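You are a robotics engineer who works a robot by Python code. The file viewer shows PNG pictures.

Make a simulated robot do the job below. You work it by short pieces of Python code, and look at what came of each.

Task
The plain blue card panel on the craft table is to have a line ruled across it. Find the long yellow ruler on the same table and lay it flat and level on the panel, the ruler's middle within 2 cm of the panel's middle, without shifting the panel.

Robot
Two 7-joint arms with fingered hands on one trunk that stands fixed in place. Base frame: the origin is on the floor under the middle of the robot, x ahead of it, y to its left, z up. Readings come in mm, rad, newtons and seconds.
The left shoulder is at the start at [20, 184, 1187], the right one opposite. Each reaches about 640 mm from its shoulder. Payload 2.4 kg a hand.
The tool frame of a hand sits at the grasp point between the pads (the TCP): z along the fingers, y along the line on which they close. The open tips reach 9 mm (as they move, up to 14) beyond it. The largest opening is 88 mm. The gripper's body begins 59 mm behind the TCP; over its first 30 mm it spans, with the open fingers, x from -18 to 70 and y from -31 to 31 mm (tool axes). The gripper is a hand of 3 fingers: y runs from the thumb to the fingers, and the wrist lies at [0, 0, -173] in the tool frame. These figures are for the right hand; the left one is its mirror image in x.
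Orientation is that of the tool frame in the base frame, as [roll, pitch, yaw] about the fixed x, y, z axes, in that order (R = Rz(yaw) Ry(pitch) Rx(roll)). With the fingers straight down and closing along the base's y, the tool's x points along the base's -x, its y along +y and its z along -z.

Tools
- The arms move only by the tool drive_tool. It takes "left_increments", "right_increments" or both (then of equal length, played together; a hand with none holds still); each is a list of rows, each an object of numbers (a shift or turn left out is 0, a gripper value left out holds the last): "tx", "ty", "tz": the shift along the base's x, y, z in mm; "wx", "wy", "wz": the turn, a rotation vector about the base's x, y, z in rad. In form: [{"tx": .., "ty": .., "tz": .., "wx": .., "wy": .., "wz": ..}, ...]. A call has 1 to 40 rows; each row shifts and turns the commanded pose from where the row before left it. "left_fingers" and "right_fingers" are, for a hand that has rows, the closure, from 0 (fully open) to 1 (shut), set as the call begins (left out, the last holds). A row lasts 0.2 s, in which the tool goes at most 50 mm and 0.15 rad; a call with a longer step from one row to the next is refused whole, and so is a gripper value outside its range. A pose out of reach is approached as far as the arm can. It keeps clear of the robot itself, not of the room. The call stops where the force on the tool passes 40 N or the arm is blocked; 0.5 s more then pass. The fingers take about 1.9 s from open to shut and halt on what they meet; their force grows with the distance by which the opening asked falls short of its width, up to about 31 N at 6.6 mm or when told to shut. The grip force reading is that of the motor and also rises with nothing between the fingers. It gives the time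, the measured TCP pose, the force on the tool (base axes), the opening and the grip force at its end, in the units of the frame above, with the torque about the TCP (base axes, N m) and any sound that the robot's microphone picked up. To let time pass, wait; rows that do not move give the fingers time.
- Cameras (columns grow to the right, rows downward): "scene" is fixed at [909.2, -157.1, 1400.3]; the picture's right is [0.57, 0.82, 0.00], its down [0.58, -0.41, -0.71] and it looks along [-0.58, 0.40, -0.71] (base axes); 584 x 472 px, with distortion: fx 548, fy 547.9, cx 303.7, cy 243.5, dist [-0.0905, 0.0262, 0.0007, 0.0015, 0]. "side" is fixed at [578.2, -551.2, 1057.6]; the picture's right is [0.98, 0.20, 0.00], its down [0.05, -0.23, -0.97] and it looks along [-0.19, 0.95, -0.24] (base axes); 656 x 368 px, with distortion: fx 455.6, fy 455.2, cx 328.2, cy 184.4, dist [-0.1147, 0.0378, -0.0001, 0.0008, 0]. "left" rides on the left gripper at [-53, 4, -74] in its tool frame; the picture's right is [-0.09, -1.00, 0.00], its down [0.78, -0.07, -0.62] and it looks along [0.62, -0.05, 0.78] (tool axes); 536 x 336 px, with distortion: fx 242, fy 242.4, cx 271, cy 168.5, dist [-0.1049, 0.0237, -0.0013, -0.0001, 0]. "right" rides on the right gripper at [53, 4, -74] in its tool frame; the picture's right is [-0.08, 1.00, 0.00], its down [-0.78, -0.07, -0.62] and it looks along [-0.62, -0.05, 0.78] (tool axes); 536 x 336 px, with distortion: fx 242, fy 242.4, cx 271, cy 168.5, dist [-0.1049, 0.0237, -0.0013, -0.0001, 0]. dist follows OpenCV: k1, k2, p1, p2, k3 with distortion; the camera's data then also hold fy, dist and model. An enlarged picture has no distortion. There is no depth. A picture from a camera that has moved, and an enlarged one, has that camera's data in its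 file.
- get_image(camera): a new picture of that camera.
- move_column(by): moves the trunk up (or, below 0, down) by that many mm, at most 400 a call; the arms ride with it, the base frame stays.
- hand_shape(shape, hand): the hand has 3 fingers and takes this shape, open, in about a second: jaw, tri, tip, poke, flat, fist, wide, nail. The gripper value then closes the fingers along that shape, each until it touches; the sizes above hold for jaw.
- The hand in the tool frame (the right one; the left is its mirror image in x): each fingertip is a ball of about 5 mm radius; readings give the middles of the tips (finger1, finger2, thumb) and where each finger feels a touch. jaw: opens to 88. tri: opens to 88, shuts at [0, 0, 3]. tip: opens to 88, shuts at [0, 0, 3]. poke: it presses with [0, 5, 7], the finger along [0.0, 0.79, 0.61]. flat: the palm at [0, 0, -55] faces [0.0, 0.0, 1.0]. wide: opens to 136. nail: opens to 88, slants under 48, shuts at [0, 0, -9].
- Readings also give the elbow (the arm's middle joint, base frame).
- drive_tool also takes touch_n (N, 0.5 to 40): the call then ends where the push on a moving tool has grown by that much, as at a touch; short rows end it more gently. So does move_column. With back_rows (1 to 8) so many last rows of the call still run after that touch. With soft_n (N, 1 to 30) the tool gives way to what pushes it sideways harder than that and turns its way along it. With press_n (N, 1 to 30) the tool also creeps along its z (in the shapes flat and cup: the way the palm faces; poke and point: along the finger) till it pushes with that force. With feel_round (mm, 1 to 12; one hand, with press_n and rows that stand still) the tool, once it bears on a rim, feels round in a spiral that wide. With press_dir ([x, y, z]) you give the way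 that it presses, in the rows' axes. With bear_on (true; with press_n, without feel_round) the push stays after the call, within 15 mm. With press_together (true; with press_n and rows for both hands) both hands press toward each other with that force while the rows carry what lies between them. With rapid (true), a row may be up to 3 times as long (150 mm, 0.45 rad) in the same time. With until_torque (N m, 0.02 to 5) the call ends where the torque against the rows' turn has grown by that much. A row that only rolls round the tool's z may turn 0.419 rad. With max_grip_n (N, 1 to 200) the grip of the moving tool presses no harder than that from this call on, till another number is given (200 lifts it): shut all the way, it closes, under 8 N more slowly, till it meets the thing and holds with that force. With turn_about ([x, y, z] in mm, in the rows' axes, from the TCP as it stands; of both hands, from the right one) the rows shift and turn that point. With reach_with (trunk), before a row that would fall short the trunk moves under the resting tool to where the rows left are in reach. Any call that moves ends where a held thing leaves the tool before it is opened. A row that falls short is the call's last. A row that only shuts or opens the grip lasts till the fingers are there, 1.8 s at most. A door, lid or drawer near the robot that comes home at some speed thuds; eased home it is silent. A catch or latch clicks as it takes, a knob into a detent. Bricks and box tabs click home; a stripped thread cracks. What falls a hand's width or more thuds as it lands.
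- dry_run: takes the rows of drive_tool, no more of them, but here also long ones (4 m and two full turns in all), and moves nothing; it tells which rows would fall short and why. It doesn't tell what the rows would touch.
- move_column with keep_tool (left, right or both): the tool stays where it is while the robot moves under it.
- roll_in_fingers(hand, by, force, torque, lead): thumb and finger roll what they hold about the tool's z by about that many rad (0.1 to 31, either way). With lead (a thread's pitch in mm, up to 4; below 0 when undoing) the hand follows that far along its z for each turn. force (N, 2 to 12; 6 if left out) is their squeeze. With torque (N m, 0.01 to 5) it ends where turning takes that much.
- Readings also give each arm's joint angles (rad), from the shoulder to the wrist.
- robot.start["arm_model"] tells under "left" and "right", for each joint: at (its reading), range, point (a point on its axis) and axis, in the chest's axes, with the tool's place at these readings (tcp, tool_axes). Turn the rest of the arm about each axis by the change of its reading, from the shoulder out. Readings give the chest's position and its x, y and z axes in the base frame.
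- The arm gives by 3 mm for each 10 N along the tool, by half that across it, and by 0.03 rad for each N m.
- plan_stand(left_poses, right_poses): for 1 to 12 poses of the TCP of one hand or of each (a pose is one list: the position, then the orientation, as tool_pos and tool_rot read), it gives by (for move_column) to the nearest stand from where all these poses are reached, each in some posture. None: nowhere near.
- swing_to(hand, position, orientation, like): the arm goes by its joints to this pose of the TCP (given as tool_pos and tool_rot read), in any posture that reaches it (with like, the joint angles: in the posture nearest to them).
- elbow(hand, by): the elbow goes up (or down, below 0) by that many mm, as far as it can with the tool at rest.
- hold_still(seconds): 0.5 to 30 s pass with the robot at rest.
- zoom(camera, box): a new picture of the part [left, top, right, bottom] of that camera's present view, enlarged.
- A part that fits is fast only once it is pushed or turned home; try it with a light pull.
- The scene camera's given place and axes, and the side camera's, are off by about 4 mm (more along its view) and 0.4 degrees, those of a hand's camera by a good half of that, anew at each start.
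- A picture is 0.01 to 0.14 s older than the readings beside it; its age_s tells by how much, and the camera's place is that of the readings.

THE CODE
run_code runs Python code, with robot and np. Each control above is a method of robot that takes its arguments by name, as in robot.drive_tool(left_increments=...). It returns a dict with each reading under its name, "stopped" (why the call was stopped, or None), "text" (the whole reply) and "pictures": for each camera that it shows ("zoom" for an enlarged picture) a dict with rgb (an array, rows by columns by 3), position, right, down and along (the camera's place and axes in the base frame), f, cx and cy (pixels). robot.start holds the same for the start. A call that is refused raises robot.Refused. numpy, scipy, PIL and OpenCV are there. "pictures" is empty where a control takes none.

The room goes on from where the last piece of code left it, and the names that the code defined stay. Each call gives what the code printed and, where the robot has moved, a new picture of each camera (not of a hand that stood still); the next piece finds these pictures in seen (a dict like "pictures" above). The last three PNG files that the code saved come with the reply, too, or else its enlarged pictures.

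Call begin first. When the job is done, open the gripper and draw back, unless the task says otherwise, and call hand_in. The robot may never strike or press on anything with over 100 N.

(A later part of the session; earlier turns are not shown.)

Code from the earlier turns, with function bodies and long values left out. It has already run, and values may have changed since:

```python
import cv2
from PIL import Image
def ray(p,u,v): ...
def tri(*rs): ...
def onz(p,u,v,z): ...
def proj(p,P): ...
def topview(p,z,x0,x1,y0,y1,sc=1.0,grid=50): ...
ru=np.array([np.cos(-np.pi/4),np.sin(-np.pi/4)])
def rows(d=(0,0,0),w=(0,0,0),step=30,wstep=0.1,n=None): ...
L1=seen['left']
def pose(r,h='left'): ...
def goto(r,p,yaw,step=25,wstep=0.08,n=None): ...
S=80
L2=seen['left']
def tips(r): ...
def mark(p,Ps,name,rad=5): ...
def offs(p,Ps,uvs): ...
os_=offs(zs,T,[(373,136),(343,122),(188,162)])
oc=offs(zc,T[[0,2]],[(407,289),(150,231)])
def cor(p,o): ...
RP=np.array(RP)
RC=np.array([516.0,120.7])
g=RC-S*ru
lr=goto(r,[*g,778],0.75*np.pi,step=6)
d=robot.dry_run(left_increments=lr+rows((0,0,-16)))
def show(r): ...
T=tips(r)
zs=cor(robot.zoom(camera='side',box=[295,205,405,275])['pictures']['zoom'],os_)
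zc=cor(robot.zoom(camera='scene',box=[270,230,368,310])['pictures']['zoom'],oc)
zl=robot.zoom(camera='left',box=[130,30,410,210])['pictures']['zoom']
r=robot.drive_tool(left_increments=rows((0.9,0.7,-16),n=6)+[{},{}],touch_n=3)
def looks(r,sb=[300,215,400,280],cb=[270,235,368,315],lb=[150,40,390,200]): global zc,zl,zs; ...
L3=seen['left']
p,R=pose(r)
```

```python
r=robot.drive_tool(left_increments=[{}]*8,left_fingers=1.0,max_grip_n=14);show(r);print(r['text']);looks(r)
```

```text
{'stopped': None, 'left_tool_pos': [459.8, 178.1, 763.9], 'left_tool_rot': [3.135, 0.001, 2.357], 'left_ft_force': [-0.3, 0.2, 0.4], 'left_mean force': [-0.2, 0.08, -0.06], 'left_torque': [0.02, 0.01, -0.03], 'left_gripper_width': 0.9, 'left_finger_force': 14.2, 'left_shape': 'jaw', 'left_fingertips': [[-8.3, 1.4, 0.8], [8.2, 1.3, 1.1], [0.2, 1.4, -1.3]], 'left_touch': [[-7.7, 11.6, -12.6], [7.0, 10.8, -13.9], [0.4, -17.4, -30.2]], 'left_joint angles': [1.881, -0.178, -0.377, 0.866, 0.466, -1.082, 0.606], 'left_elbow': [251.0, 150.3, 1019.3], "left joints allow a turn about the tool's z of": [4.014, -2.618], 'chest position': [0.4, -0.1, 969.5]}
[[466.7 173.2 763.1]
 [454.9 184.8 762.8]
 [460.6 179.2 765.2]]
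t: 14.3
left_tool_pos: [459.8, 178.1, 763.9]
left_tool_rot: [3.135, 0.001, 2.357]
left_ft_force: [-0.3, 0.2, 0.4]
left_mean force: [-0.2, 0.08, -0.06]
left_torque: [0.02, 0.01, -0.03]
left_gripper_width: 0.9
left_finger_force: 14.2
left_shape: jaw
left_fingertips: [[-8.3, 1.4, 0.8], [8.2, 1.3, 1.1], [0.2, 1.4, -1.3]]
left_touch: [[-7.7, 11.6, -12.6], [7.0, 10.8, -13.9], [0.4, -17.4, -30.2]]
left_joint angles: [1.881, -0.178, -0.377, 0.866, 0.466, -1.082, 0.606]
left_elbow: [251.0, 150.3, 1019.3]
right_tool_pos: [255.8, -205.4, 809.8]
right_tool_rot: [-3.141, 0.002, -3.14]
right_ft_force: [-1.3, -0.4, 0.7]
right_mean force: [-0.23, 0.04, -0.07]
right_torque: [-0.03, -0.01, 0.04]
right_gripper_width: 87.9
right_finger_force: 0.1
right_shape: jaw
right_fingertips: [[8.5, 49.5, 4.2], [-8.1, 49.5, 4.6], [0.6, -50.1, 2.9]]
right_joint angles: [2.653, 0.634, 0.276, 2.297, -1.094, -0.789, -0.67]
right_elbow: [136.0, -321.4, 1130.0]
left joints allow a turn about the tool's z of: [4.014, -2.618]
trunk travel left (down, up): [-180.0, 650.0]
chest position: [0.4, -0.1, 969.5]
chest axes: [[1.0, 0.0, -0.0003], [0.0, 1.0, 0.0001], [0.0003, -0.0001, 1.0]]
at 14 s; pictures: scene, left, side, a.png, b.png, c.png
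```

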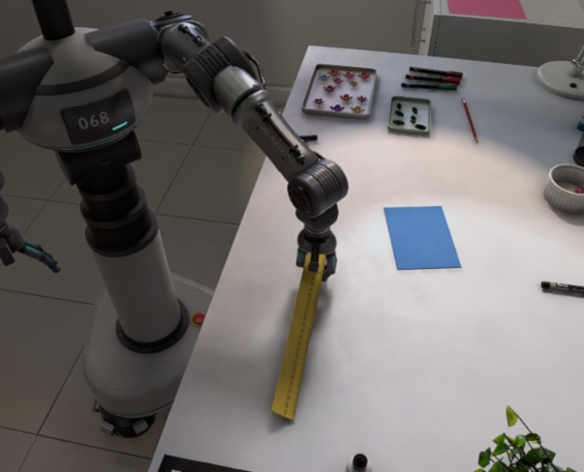

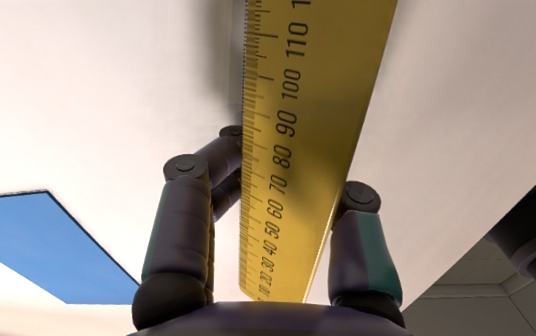

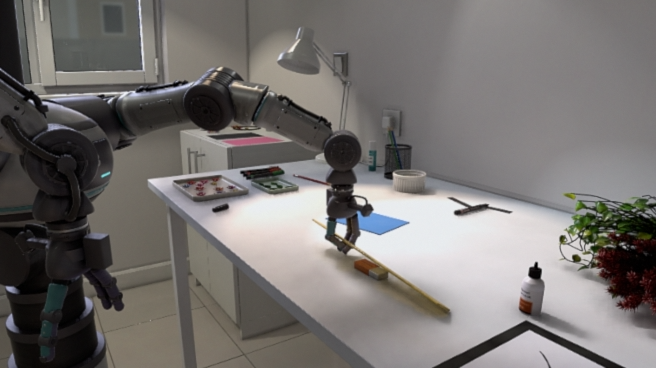

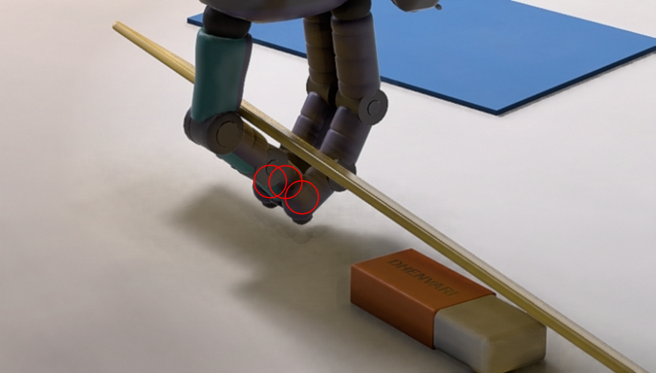

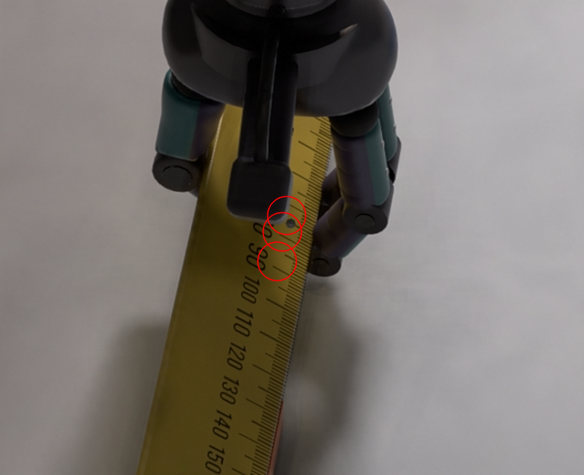

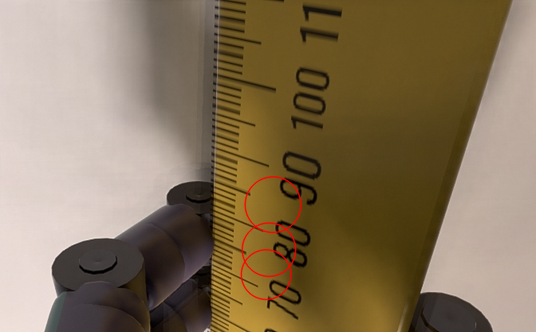

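```python
ims=[]
for c in (0.9,0.82,0.75):
    r=robot.drive_tool(left_increments=[{}]*3,left_fingers=c)
    print(c,r['left_gripper_width'],r['left_finger_force'],r['left_fingertips'],r.get('left_touch'))
    ims.append(robot.zoom(camera='side',box=[295,205,465,325])['pictures']['zoom']['rgb'])
Image.fromarray(np.vstack(ims)).save('a.png')
```

```text
0.9 6.7 0.0 [[-8.2, 4.5, 1.0], [8.2, 3.4, 0.8], [-0.7, -0.5, -2.0]] None
0.82 15.8 0.0 [[-7.8, 13.2, 2.3], [8.5, 11.8, 3.6], [0.1, -13.8, 3.1]] None
0.75 21.3 0.1 [[-7.6, 16.1, 3.9], [7.8, 16.6, 2.5], [-0.1, -16.7, 3.8]] None
at 18 s; pictures: scene, left, side, a.png
```

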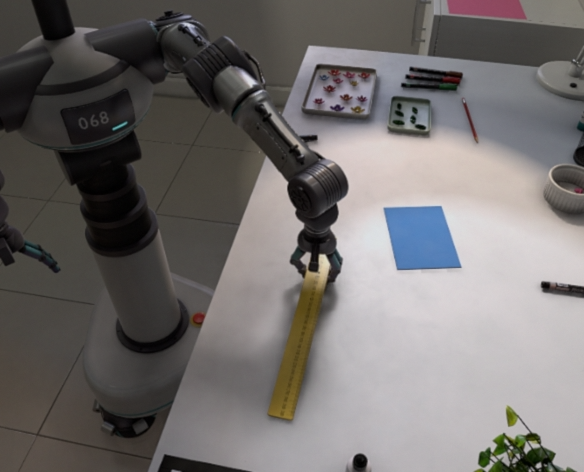

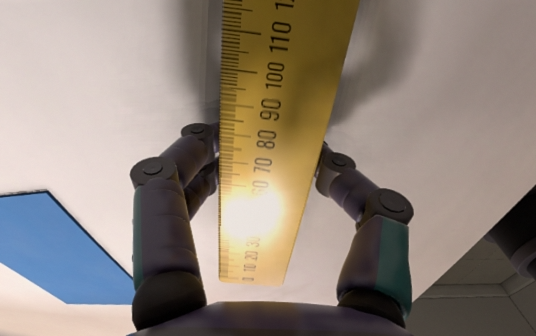

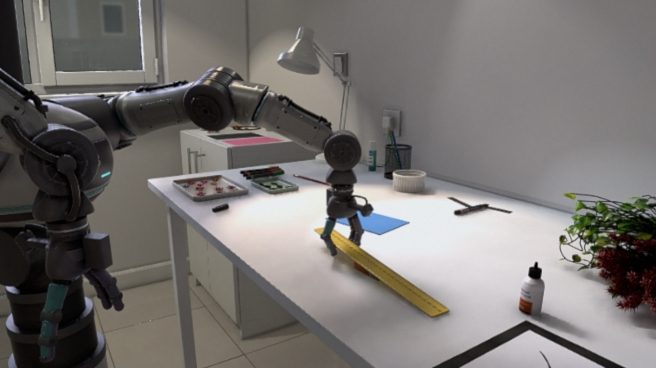

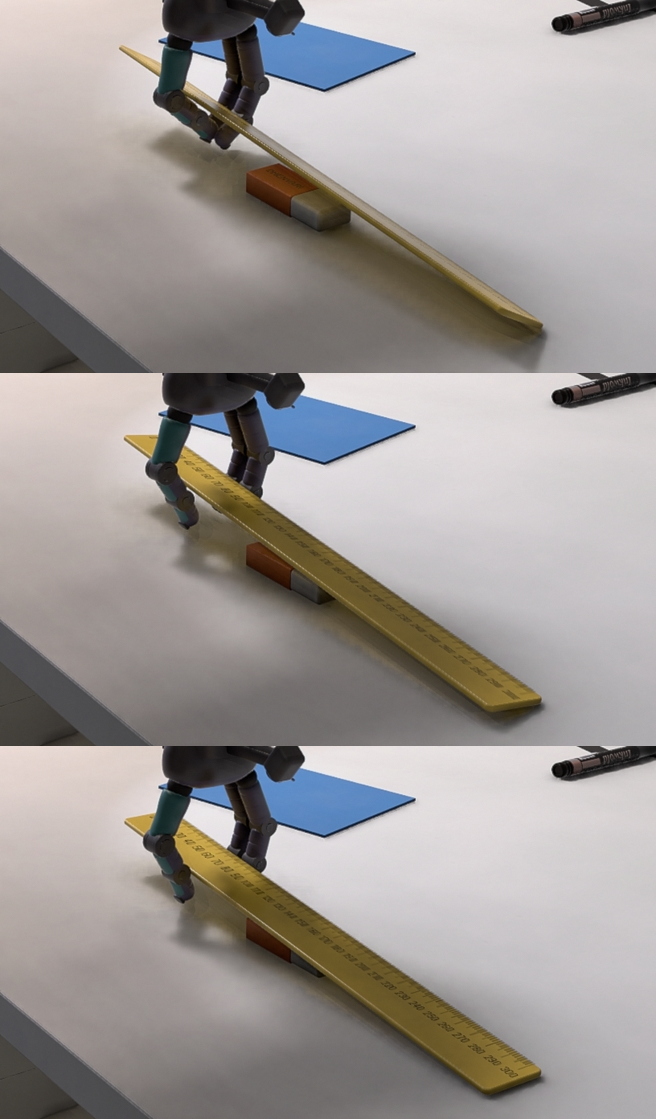

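```python
ims=[]
for c in (0.70,0.65,0.60,0.55):
    r=robot.drive_tool(left_increments=[{}]*3,left_fingers=c)
    print(c,r['left_gripper_width'],r['left_finger_force'],r['left_fingertips'],r.get('left_touch'))
    ims.append(robot.zoom(camera='side',box=[295,215,465,325])['pictures']['zoom']['rgb'])
Image.fromarray(np.vstack(ims)).save('a.png')
```

```text
0.7 25.5 0.0 [[-8.2, 18.3, 4.0], [7.9, 19.2, 3.3], [-0.1, -18.5, 3.0]] None
0.65 29.9 0.0 [[-8.3, 20.7, 4.4], [8.2, 19.4, 2.2], [0.3, -20.4, 3.4]] None
0.6 34.6 0.0 [[-7.7, 23.0, 3.5], [8.5, 22.6, 3.1], [-0.1, -22.9, 3.8]] None
0.55 38.8 0.1 [[-7.8, 26.0, 3.7], [8.2, 24.9, 3.5], [0.3, -25.1, 2.6]] None
at 22 s; pictures: scene, left, side, a.png
```

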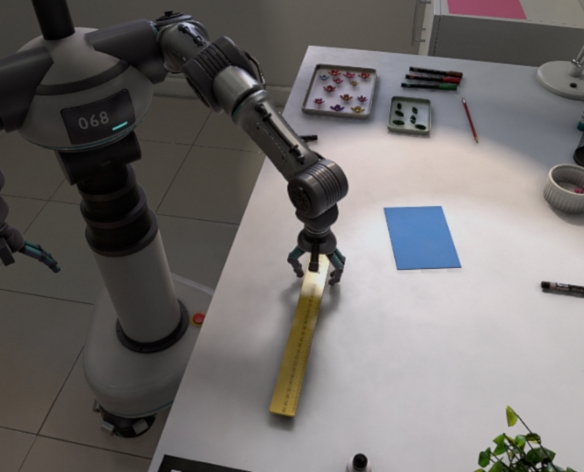

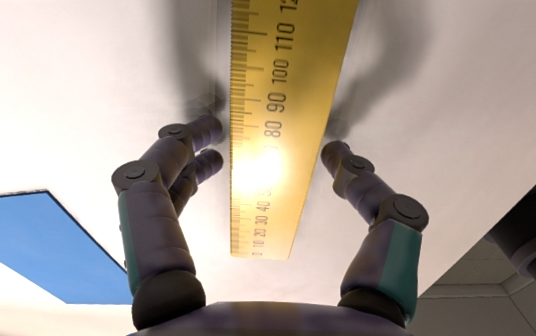

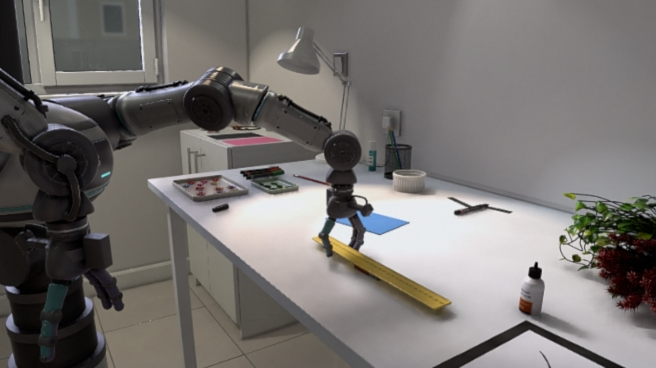

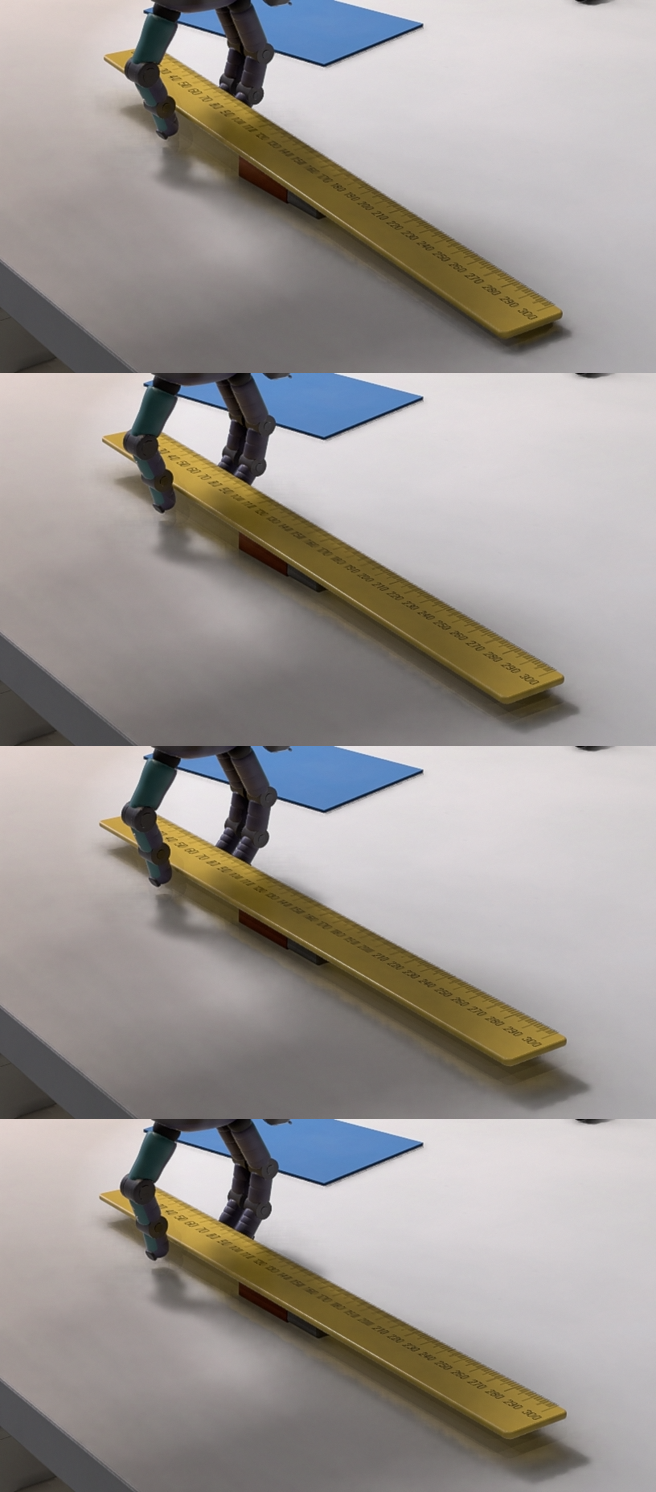

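```python
looks(r,sb=[305,225,380,267],cb=[280,245,355,305],lb=[180,100,370,220])
Image.fromarray(cv2.resize(zs['rgb'],None,fx=2,fy=2,interpolation=cv2.INTER_CUBIC)).save('b.png')
print(zs['f'],tips(r))
p,R=pose(r)
L4=seen['left']
print([R.inv().apply(onz(L4,*uv,762)-p) for uv in [(231.5,1),(231,256),(359,1),(290,259)]])
```

```text
3966.9 [[483.7 191.  760.5]
 [471.6 201.5 760.7]
 [441.9 160.6 761.2]]
[array([-48.6,  15.9,   2.2]), array([72.9, 17.8,  2. ]), array([-51.9, -18.1,   1.9]), array([ 72.6, -16.2,   1.8])]
at 22 s; pictures: a.png, c.png, b.png
```

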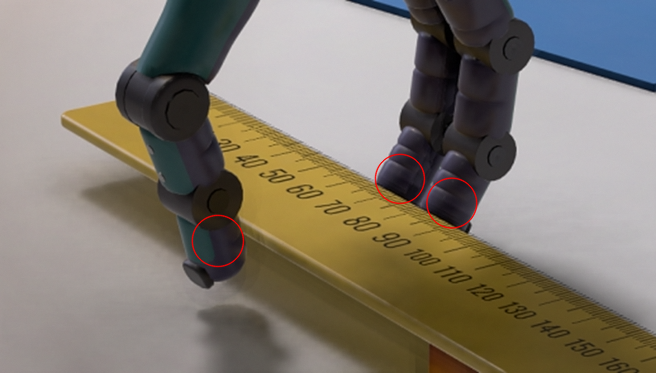

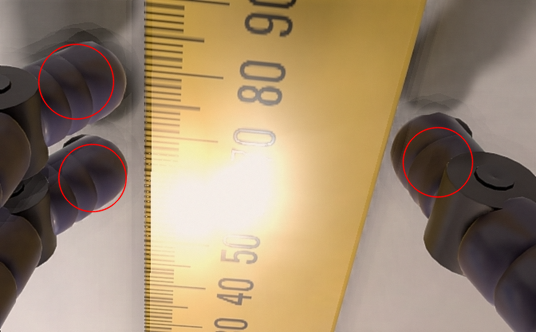

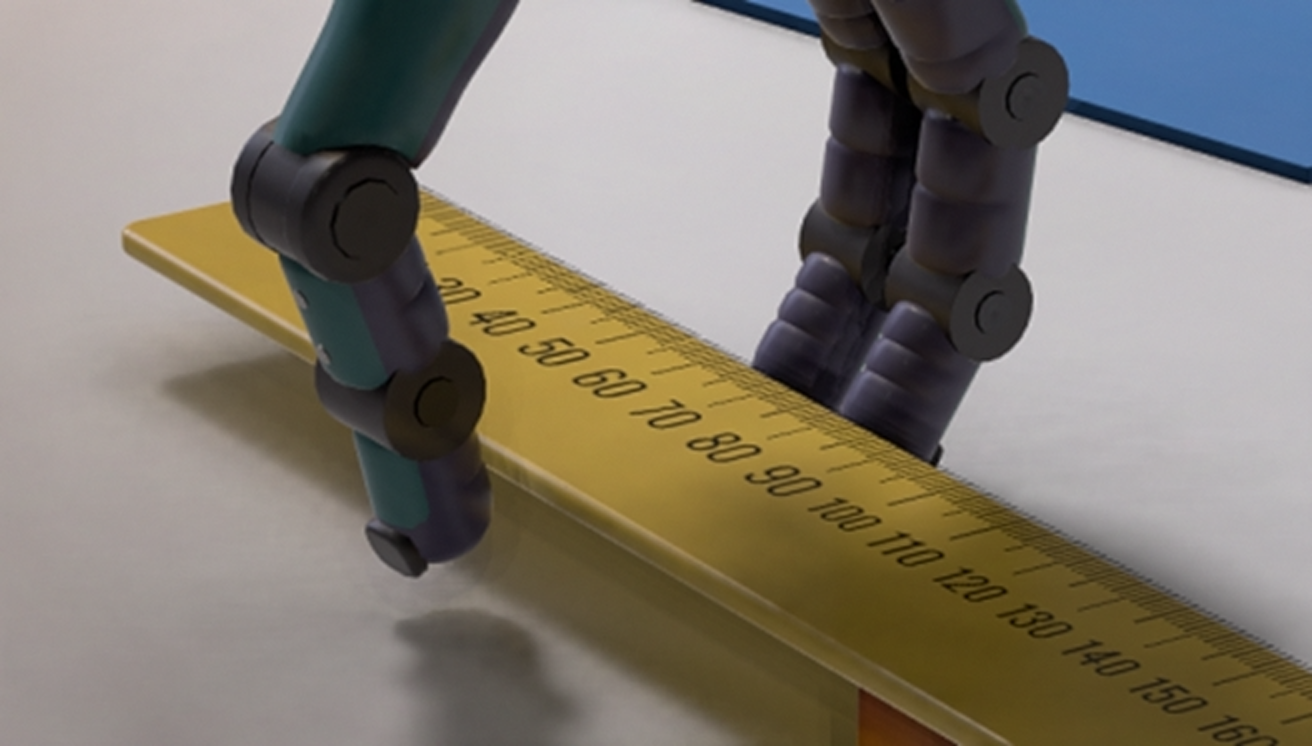

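```python
r=robot.drive_tool(left_increments=rows((0,0,2.2),(0,0,-0.015),n=2)+[{},{}]);show(r)
r=robot.drive_tool(left_increments=[{}]*6,left_fingers=0.67,max_grip_n=4);show(r)
looks(r,sb=[305,225,380,267],cb=[280,245,355,305],lb=[180,100,370,220])
```

```text
{'stopped': None, 'left_tool_pos': [459.5, 179.4, 765.8], 'left_tool_rot': [3.134, 0.002, 2.344], 'left_ft_force': [0.0, -0.2, -0.1], 'left_mean force': [-0.33, 0.26, -0.25], 'left_torque': [-0.04, -0.01, -0.06], 'left_gripper_width': 38.8, 'left_finger_force': 0.0, 'left_shape': 'jaw', 'left_fingertips': [[-7.8, 26.0, 3.7], [8.2, 24.9, 3.5], [0.3, -25.1, 2.6]], 'left_joint angles': [1.89, -0.178, -0.374, 0.873, 0.463, -1.082, 0.588], 'left_elbow': [252.8, 153.7, 1020.0], "left joints allow a turn about the tool's z of": [4.014, -2.618], 'chest position': [0.4, -0.2, 969.5]}
[[483.6 192.  762.3]
 [471.6 202.7 762.5]
 [441.3 162.1 763. ]]
{'stopped': None, 'left_tool_pos': [459.5, 179.4, 765.7], 'left_tool_rot': [3.134, 0.002, 2.344], 'left_ft_force': [-0.2, 0.3, -0.2], 'left_mean force': [-0.26, 0.04, 0.03], 'left_torque': [0.02, 0.0, 0.02], 'left_gripper_width': 31.2, 'left_finger_force': 4.3, 'left_shape': 'jaw', 'left_fingertips': [[-8.0, 20.4, 3.0], [7.4, 20.4, 2.2], [0.4, -20.8, 3.0]], 'left_touch': [[-8.3, 17.1, 3.7], [8.4, 17.1, 3.2], [-0.1, -16.4, 3.0]], 'left_joint angles': [1.888, -0.178, -0.374, 0.873, 0.463, -1.082, 0.59], 'left_elbow': [252.8, 153.7, 1020.0], "left joints allow a turn about the tool's z of": [4.014, -2.618], 'chest position': [0.4, -0.2, 969.5]}
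[[479.7 187.9 762.9]
 [468.9 199.  763.6]
 [444.4 165.2 762.5]]
at 25 s; pictures: scene, left, side, a.png, b.png, c.png
```

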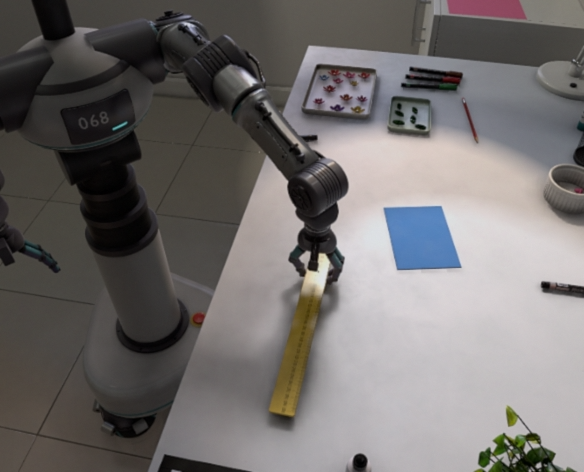

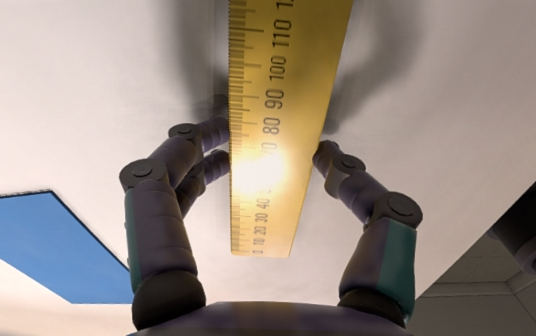

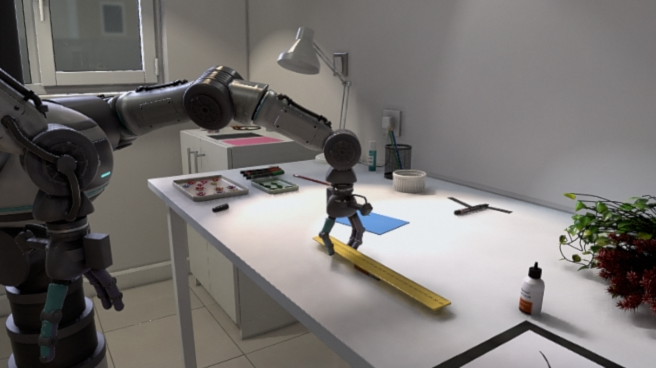

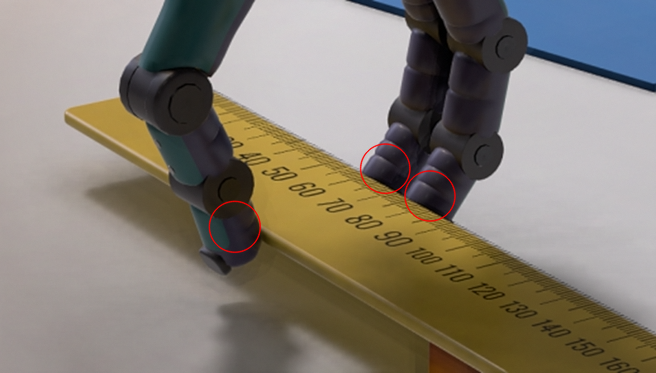

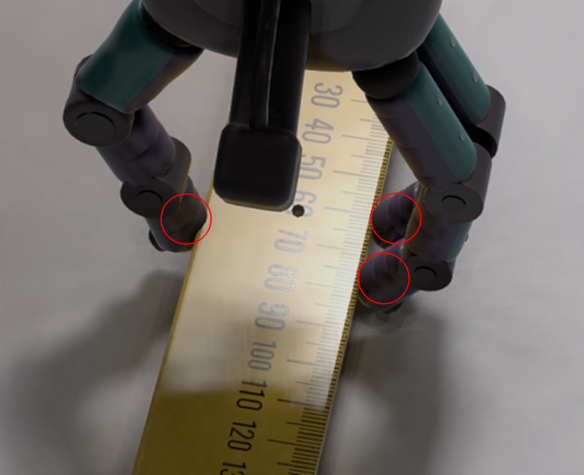

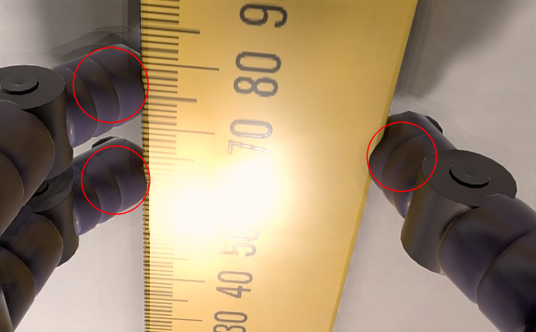

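```python
sb=[305,225,380,267];cb=[280,245,355,305];lb=[180,100,370,220]
def snap():
    return (robot.zoom(camera='side',box=sb)['pictures']['zoom'],robot.zoom(camera='left',box=lb)['pictures']['zoom'])
def strip(ss,name='a.png'):
    Image.fromarray(np.vstack([np.hstack([a_['rgb'],cv2.copyMakeBorder(b_['rgb'],0,a_['rgb'].shape[0]-b_['rgb'].shape[0],0,0,0)]) for a_,b_ in ss])).save(name)
def brief(r): print(r['stopped'],r['left_tool_pos'],r['left_tool_rot'],'w',r['left_gripper_width'],'f',r['left_finger_force'],r['left_fingertips'],'touch',r.get('left_touch'),'F',r.get('left_mean force'))
ss=[]
r=robot.drive_tool(left_increments=[{}]*3,left_fingers=0.56);brief(r)
r=robot.drive_tool(left_increments=rows((0,0,1.6),n=1)+[{},{}]);brief(r);ss.append(snap())
r=robot.drive_tool(left_increments=[{}]*6,left_fingers=0.67,max_grip_n=4);brief(r);ss.append(snap())
strip(ss)
```

```text
None [459.4, 179.4, 765.7] [3.134, 0.002, 2.344] w 37.9 f 0.1 [[-8.6, 24.1, 4.4], [7.7, 24.0, 3.2], [-0.1, -25.3, 2.4]] touch None F [-0.18, 0.04, 0.01]
None [459.3, 178.9, 766.6] [3.134, 0.002, 2.344] w 37.9 f 0.0 [[-8.6, 24.1, 4.4], [7.7, 24.0, 3.2], [-0.1, -25.3, 2.4]] touch None F [-0.4, 0.21, 0.01]
None [459.3, 178.9, 766.5] [3.134, 0.002, 2.344] w 30.1 f 4.2 [[-8.6, 21.4, 3.9], [8.2, 21.0, 2.9], [0.3, -20.8, 3.2]] touch [[-7.8, 17.3, 4.0], [7.5, 17.2, 3.7], [0.4, -17.5, 3.2]] F [0.01, 0.25, 0.06]
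at 29 s; pictures: scene, side, a.png
```

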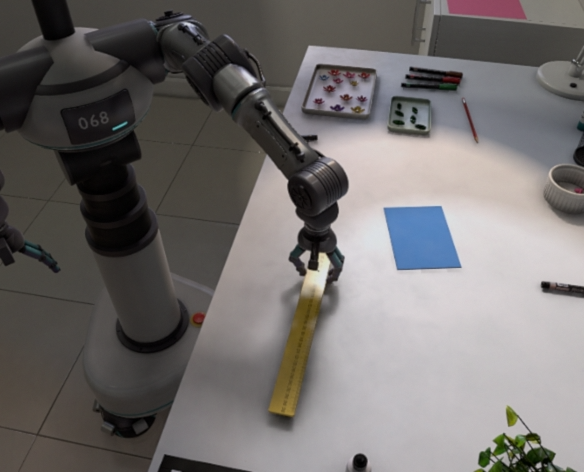

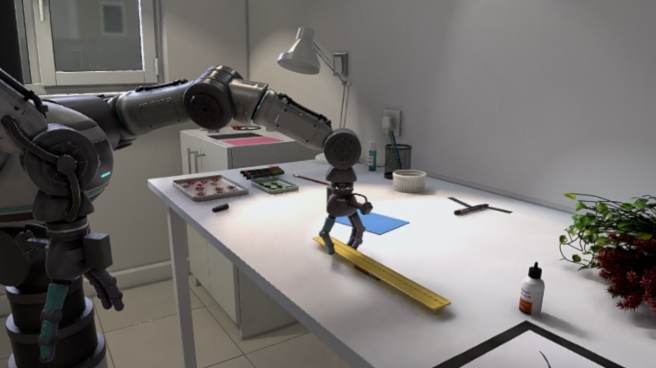

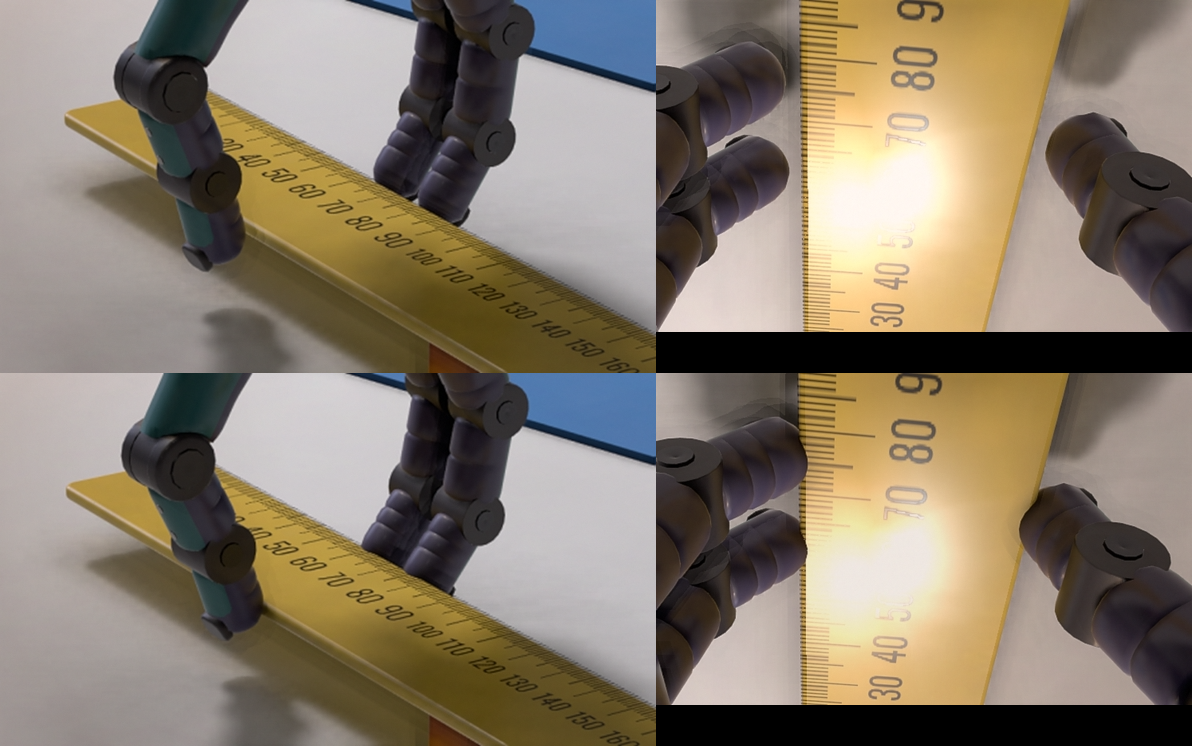

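```python
ss=[]
r=robot.drive_tool(left_increments=[{}]*5,left_fingers=0.70,max_grip_n=7);brief(r);ss.append(snap())
if r['left_gripper_width']>28.5:
    r=robot.drive_tool(left_increments=[{}]*5,left_fingers=0.70,max_grip_n=10);brief(r);ss.append(snap())
strip(ss)
```

```text
None [459.3, 178.9, 766.5] [3.134, 0.002, 2.344] w 30.1 f 7.0 [[-8.0, 20.6, 2.9], [8.2, 21.0, 2.9], [0.2, -20.1, 2.7]] touch [[-8.3, 17.1, 2.7], [8.2, 17.0, 3.0], [-0.6, -17.0, 2.8]] F [0.08, -0.05, 0.13]
None [459.3, 178.9, 766.5] [3.134, 0.002, 2.344] w 29.9 f 10.1 [[-8.0, 20.6, 2.9], [8.2, 21.0, 2.9], [0.2, -20.1, 2.7]] touch [[-8.6, 17.5, 2.6], [8.6, 17.3, 3.2], [0.6, -17.1, 2.9]] F [-0.12, -0.14, 0.4]
at 31 s; pictures: scene, side, a.png
```

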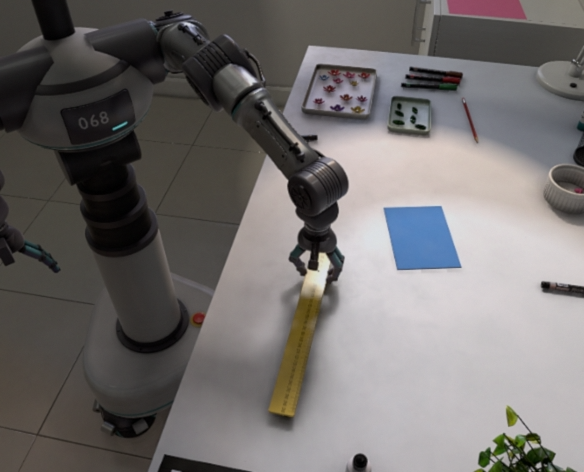

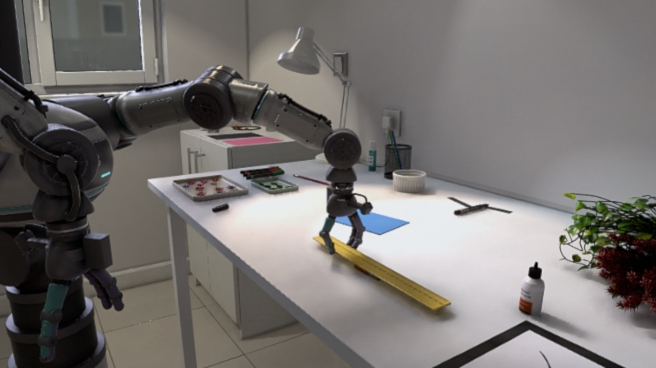

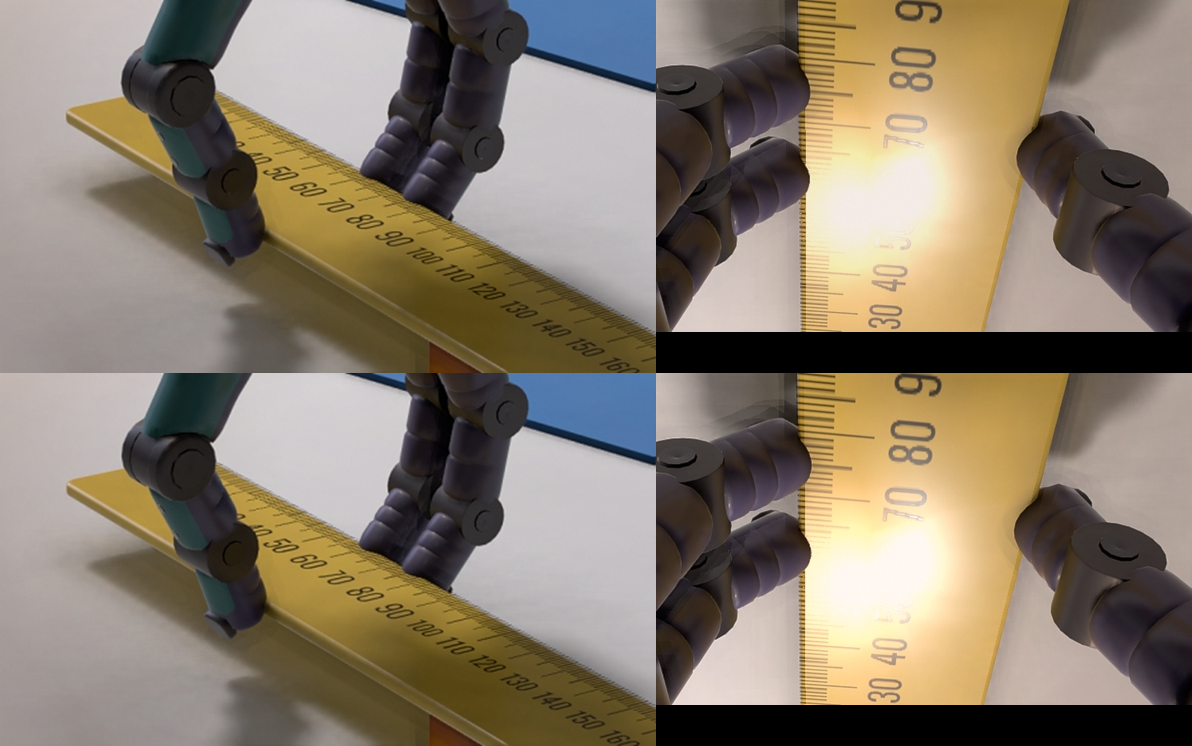

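```python
wb=[295,205,465,325]
w0=robot.zoom(camera='side',box=wb)['pictures']['zoom']
r=robot.drive_tool(left_increments=rows((0,0,15),n=8)+[{},{}]);brief(r)
w1=robot.zoom(camera='side',box=wb)['pictures']['zoom']
r=robot.hold_still(seconds=2);brief(r)
w2=robot.zoom(camera='side',box=wb)['pictures']['zoom']
Image.fromarray(np.vstack([w['rgb'] for w in (w0,w1,w2)])).save('b.png');strip([snap()])
```

```text
None [460.4, 177.4, 782.1] [3.134, 0.0, 2.344] w 29.9 f 10.5 [[-8.0, 20.6, 2.9], [8.3, 19.4, 3.3], [0.2, -20.1, 2.7]] touch [[-8.6, 16.8, 2.8], [7.5, 17.0, 2.6], [-0.9, -17.0, 3.6]] F [0.0, 0.33, -0.17]
None [460.4, 177.4, 782.1] [3.134, 0.0, 2.344] w 29.9 f 10.5 [[-8.0, 20.6, 2.9], [8.3, 19.4, 3.3], [0.2, -20.1, 2.7]] touch [[-7.6, 16.8, 3.3], [7.1, 17.3, 3.5], [0.1, -16.4, 2.9]] F [0.04, 0.01, -0.21]
at 35 s; pictures: scene, left, side, b.png, a.png
```

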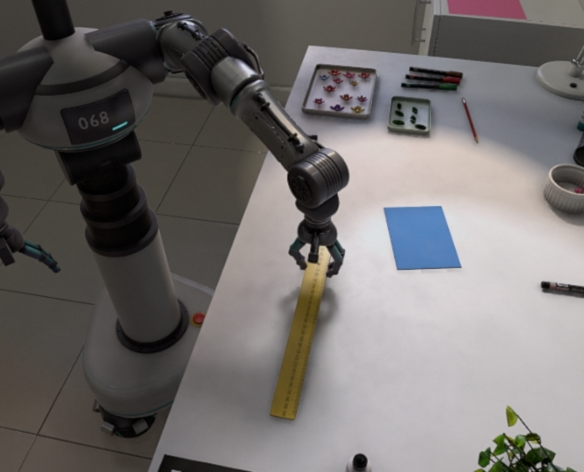

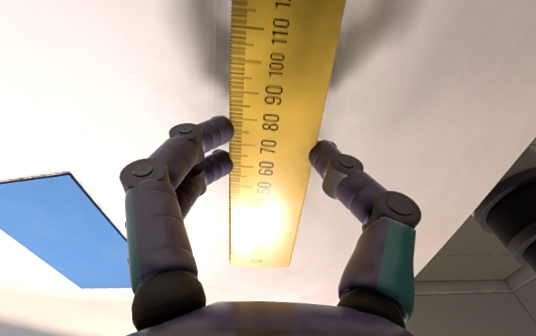

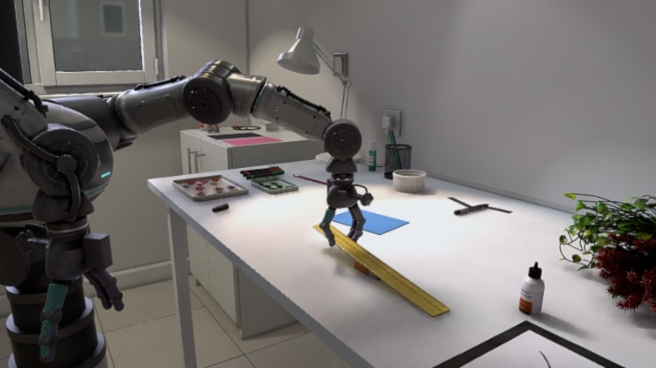

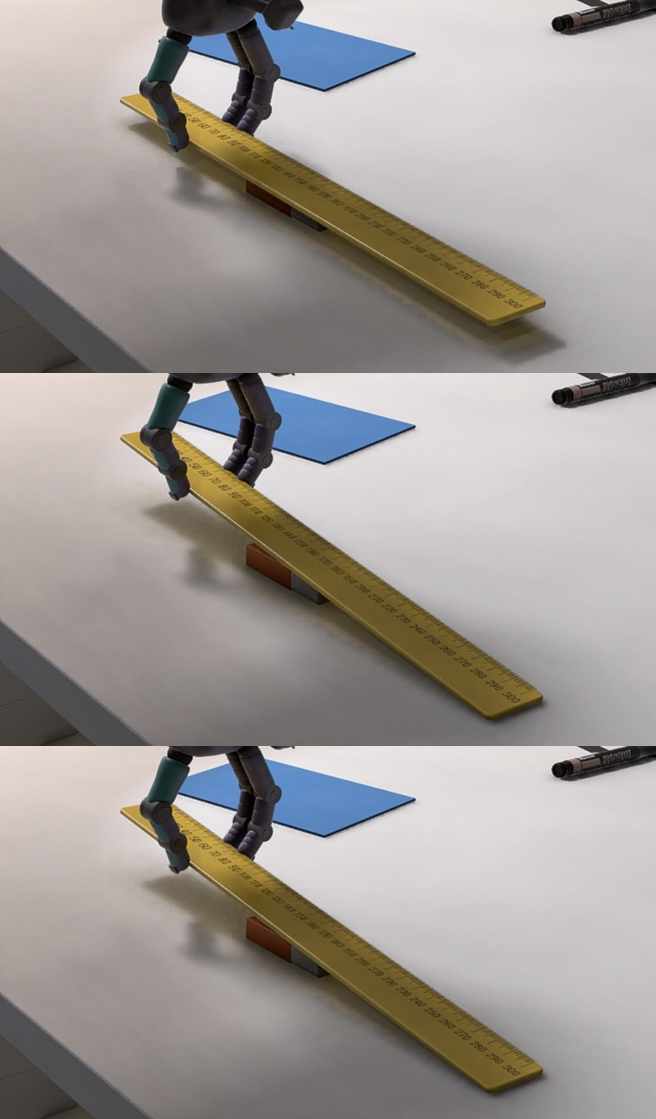

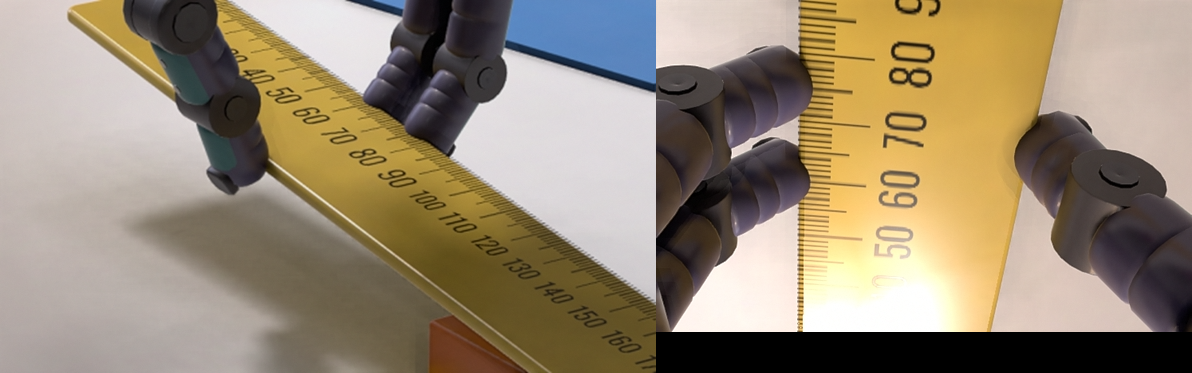

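```python
r=robot.drive_tool(left_increments=rows((0,0,-15),n=8)+[{},{}]);brief(r)
w1=robot.zoom(camera='side',box=wb)['pictures']['zoom']
Image.fromarray(w1['rgb']).save('b.png')
ims=[]
for sh in ('jaw','tri','tip','nail'):
    robot.hand_shape(shape=sh,hand='right')
    q=robot.drive_tool(right_increments=[{}]*7,right_fingers=0.64)
    print(sh,q['right_gripper_width'],q['right_fingertips'])
    i1=robot.zoom(camera='right',box=[150,80,390,230])['pictures']['zoom']['rgb']
    i2=robot.zoom(camera='side',box=[0,250,190,368])['pictures']['zoom']['rgb']
    ims.append(np.hstack([cv2.resize(i1,(536,336)),cv2.resize(i2,(541,336))]))
Image.fromarray(np.vstack(ims)).save('a.png')
```

```text
None [460.1, 178.3, 767.8] [3.134, 0.002, 2.344] w 29.9 f 9.9 [[-8.0, 20.6, 2.9], [8.3, 19.4, 3.3], [0.2, -20.1, 2.7]] touch [[-8.1, 16.7, 3.0], [8.6, 17.4, 2.5], [0.5, -16.5, 3.2]] F [-0.04, 0.28, -0.08]
jaw 31.3 [[7.3, 20.9, 4.5], [-8.4, 21.2, 4.6], [0.4, -22.0, 2.9]]
tri 31.5 [[7.7, 21.7, 4.3], [-8.1, 20.2, 4.5], [0.4, -22.1, 3.6]]
tip 31.4 [[7.8, 21.1, 3.8], [-8.0, 20.0, 4.1], [0.5, -22.1, 2.7]]
nail 34.4 [[8.1, 22.2, -7.8], [-7.6, 21.8, -7.9], [-0.2, -22.7, -8.8]]
at 52 s; pictures: scene, right, left, side, b.png, a.png
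```

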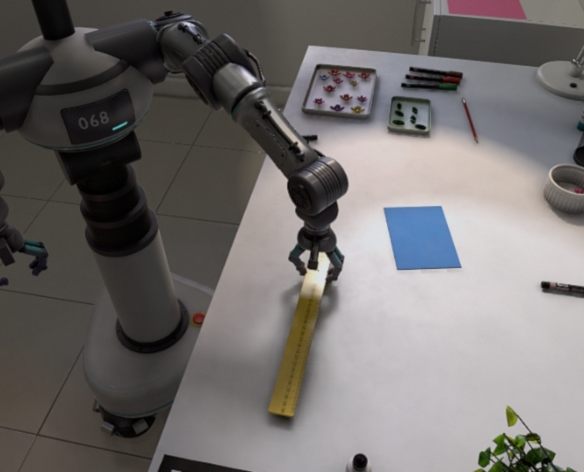

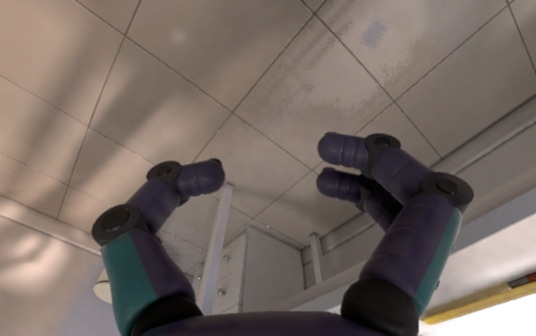

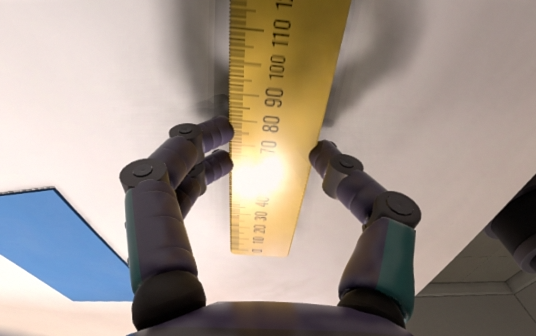

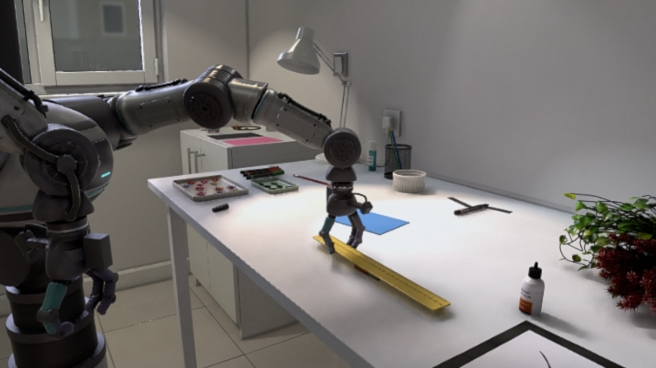

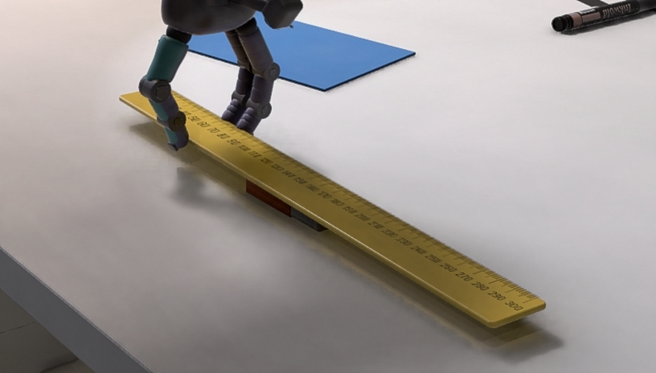

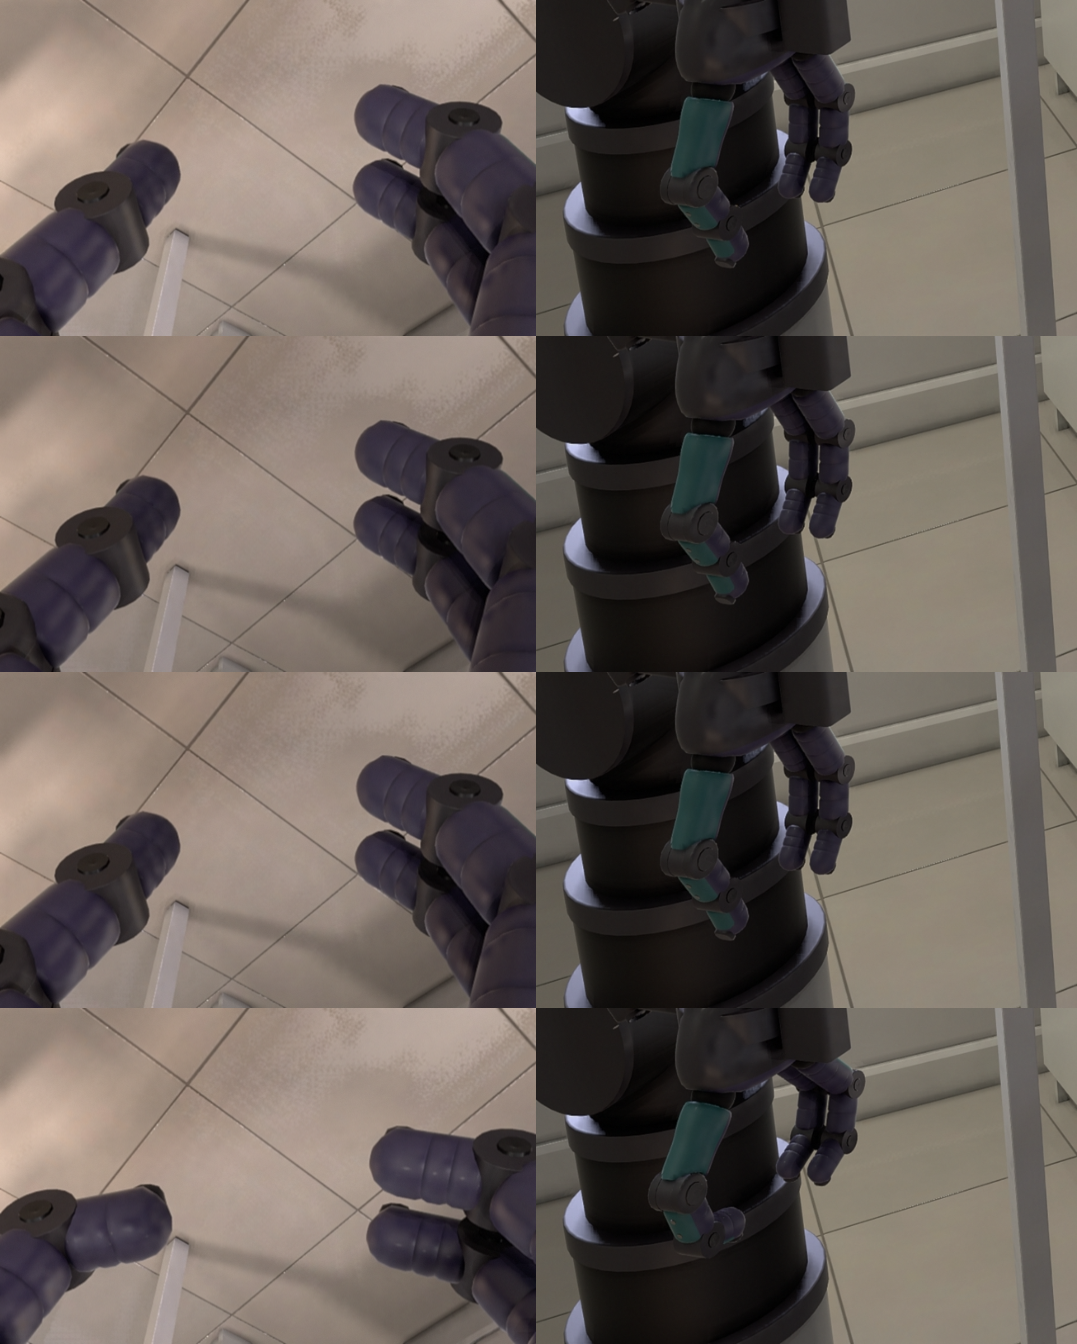

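```python
robot.hand_shape(shape='jaw',hand='right')
r=robot.drive_tool(left_increments=rows((0,0,-1.0),n=1)+[{},{}]);brief(r)
p,R=pose(r)
xd=-R.apply([1,0,0]);xd[2]=0;xd/=np.linalg.norm(xd);yd=np.array([-xd[1],xd[0],0]);print(xd*100,yd*100)
for ds in (15,20,25,30,35,40,50):
    for th in (0,4,8):
        t=robot.dry_run(left_increments=rows(xd*ds,-yd*np.radians(th),n=3)+rows((0,0,25),n=1))['text'].split('\n')[0]
        print(ds,th,t[:130])
        if 'every row' in t: break
ss=[]
for F,c in ((14,0.71),(18,0.72)):
    r=robot.drive_tool(left_increments=[{}]*4,left_fingers=c,max_grip_n=F);brief(r);ss.append(snap())
    if r['left_gripper_width']<28.5: break
strip(ss)
```

```text
None [459.5, 178.5, 766.3] [3.134, 0.002, 2.344] w 29.9 f 10.2 [[-8.0, 20.6, 2.9], [8.0, 21.4, 2.5], [0.2, -20.1, 2.7]] touch [[-7.3, 17.4, 2.7], [7.5, 17.2, 3.8], [0.2, -17.1, 3.3]] F [-0.22, -0.21, 0.36]
[ 69.8 -71.6   0. ] [71.6 69.8  0. ]
15 0 every row is in reach
20 0 every row is in reach
25 0 every row is in reach
30 0 every row is in reach
35 0 left hand would fall short: row 3 (row 3: the arm is stretched; short by 5.0 mm and 0.0 rad; another posture of the arm reaches th
35 4 every row is in reach
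40 0 left hand would fall short: row 3 (row 3: the arm is stretched; short by 8.0 mm and 0.0 rad; no clear posture reaches the last pos
40 4 every row is in reach
50 0 left hand would fall short: row 3 (row 3: the arm is stretched; short by 18.0 mm and 0.0 rad; no clear posture reaches the last po
50 4 left hand would fall short: row 3 (row 3: the arm is stretched; short by 7.0 mm and 0.017 rad; no clear posture reaches the last p
50 8 every row is in reach
None [459.5, 178.5, 766.3] [3.134, 0.002, 2.344] w 29.4 f 14.0 [[-8.0, 20.6, 2.9], [8.2, 19.9, 3.3], [-0.6, -20.3, 2.1]] touch [[-8.1, 15.9, 3.1], [7.8, 16.5, 2.6], [0.0, -16.7, 1.7]] F [0.01, 0.03, 0.32]
None [459.5, 178.5, 766.3] [3.134, 0.002, 2.344] w 29.3 f 17.4 [[-8.0, 20.6, 2.9], [8.2, 19.9, 3.3], [-0.2, -19.0, 2.3]] touch [[-8.6, 16.9, 2.6], [8.2, 17.9, 2.3], [-0.4, -16.5, 1.5]] F [-0.35, 0.03, 0.01]
at 56 s; pictures: scene, right, side, a.png
```

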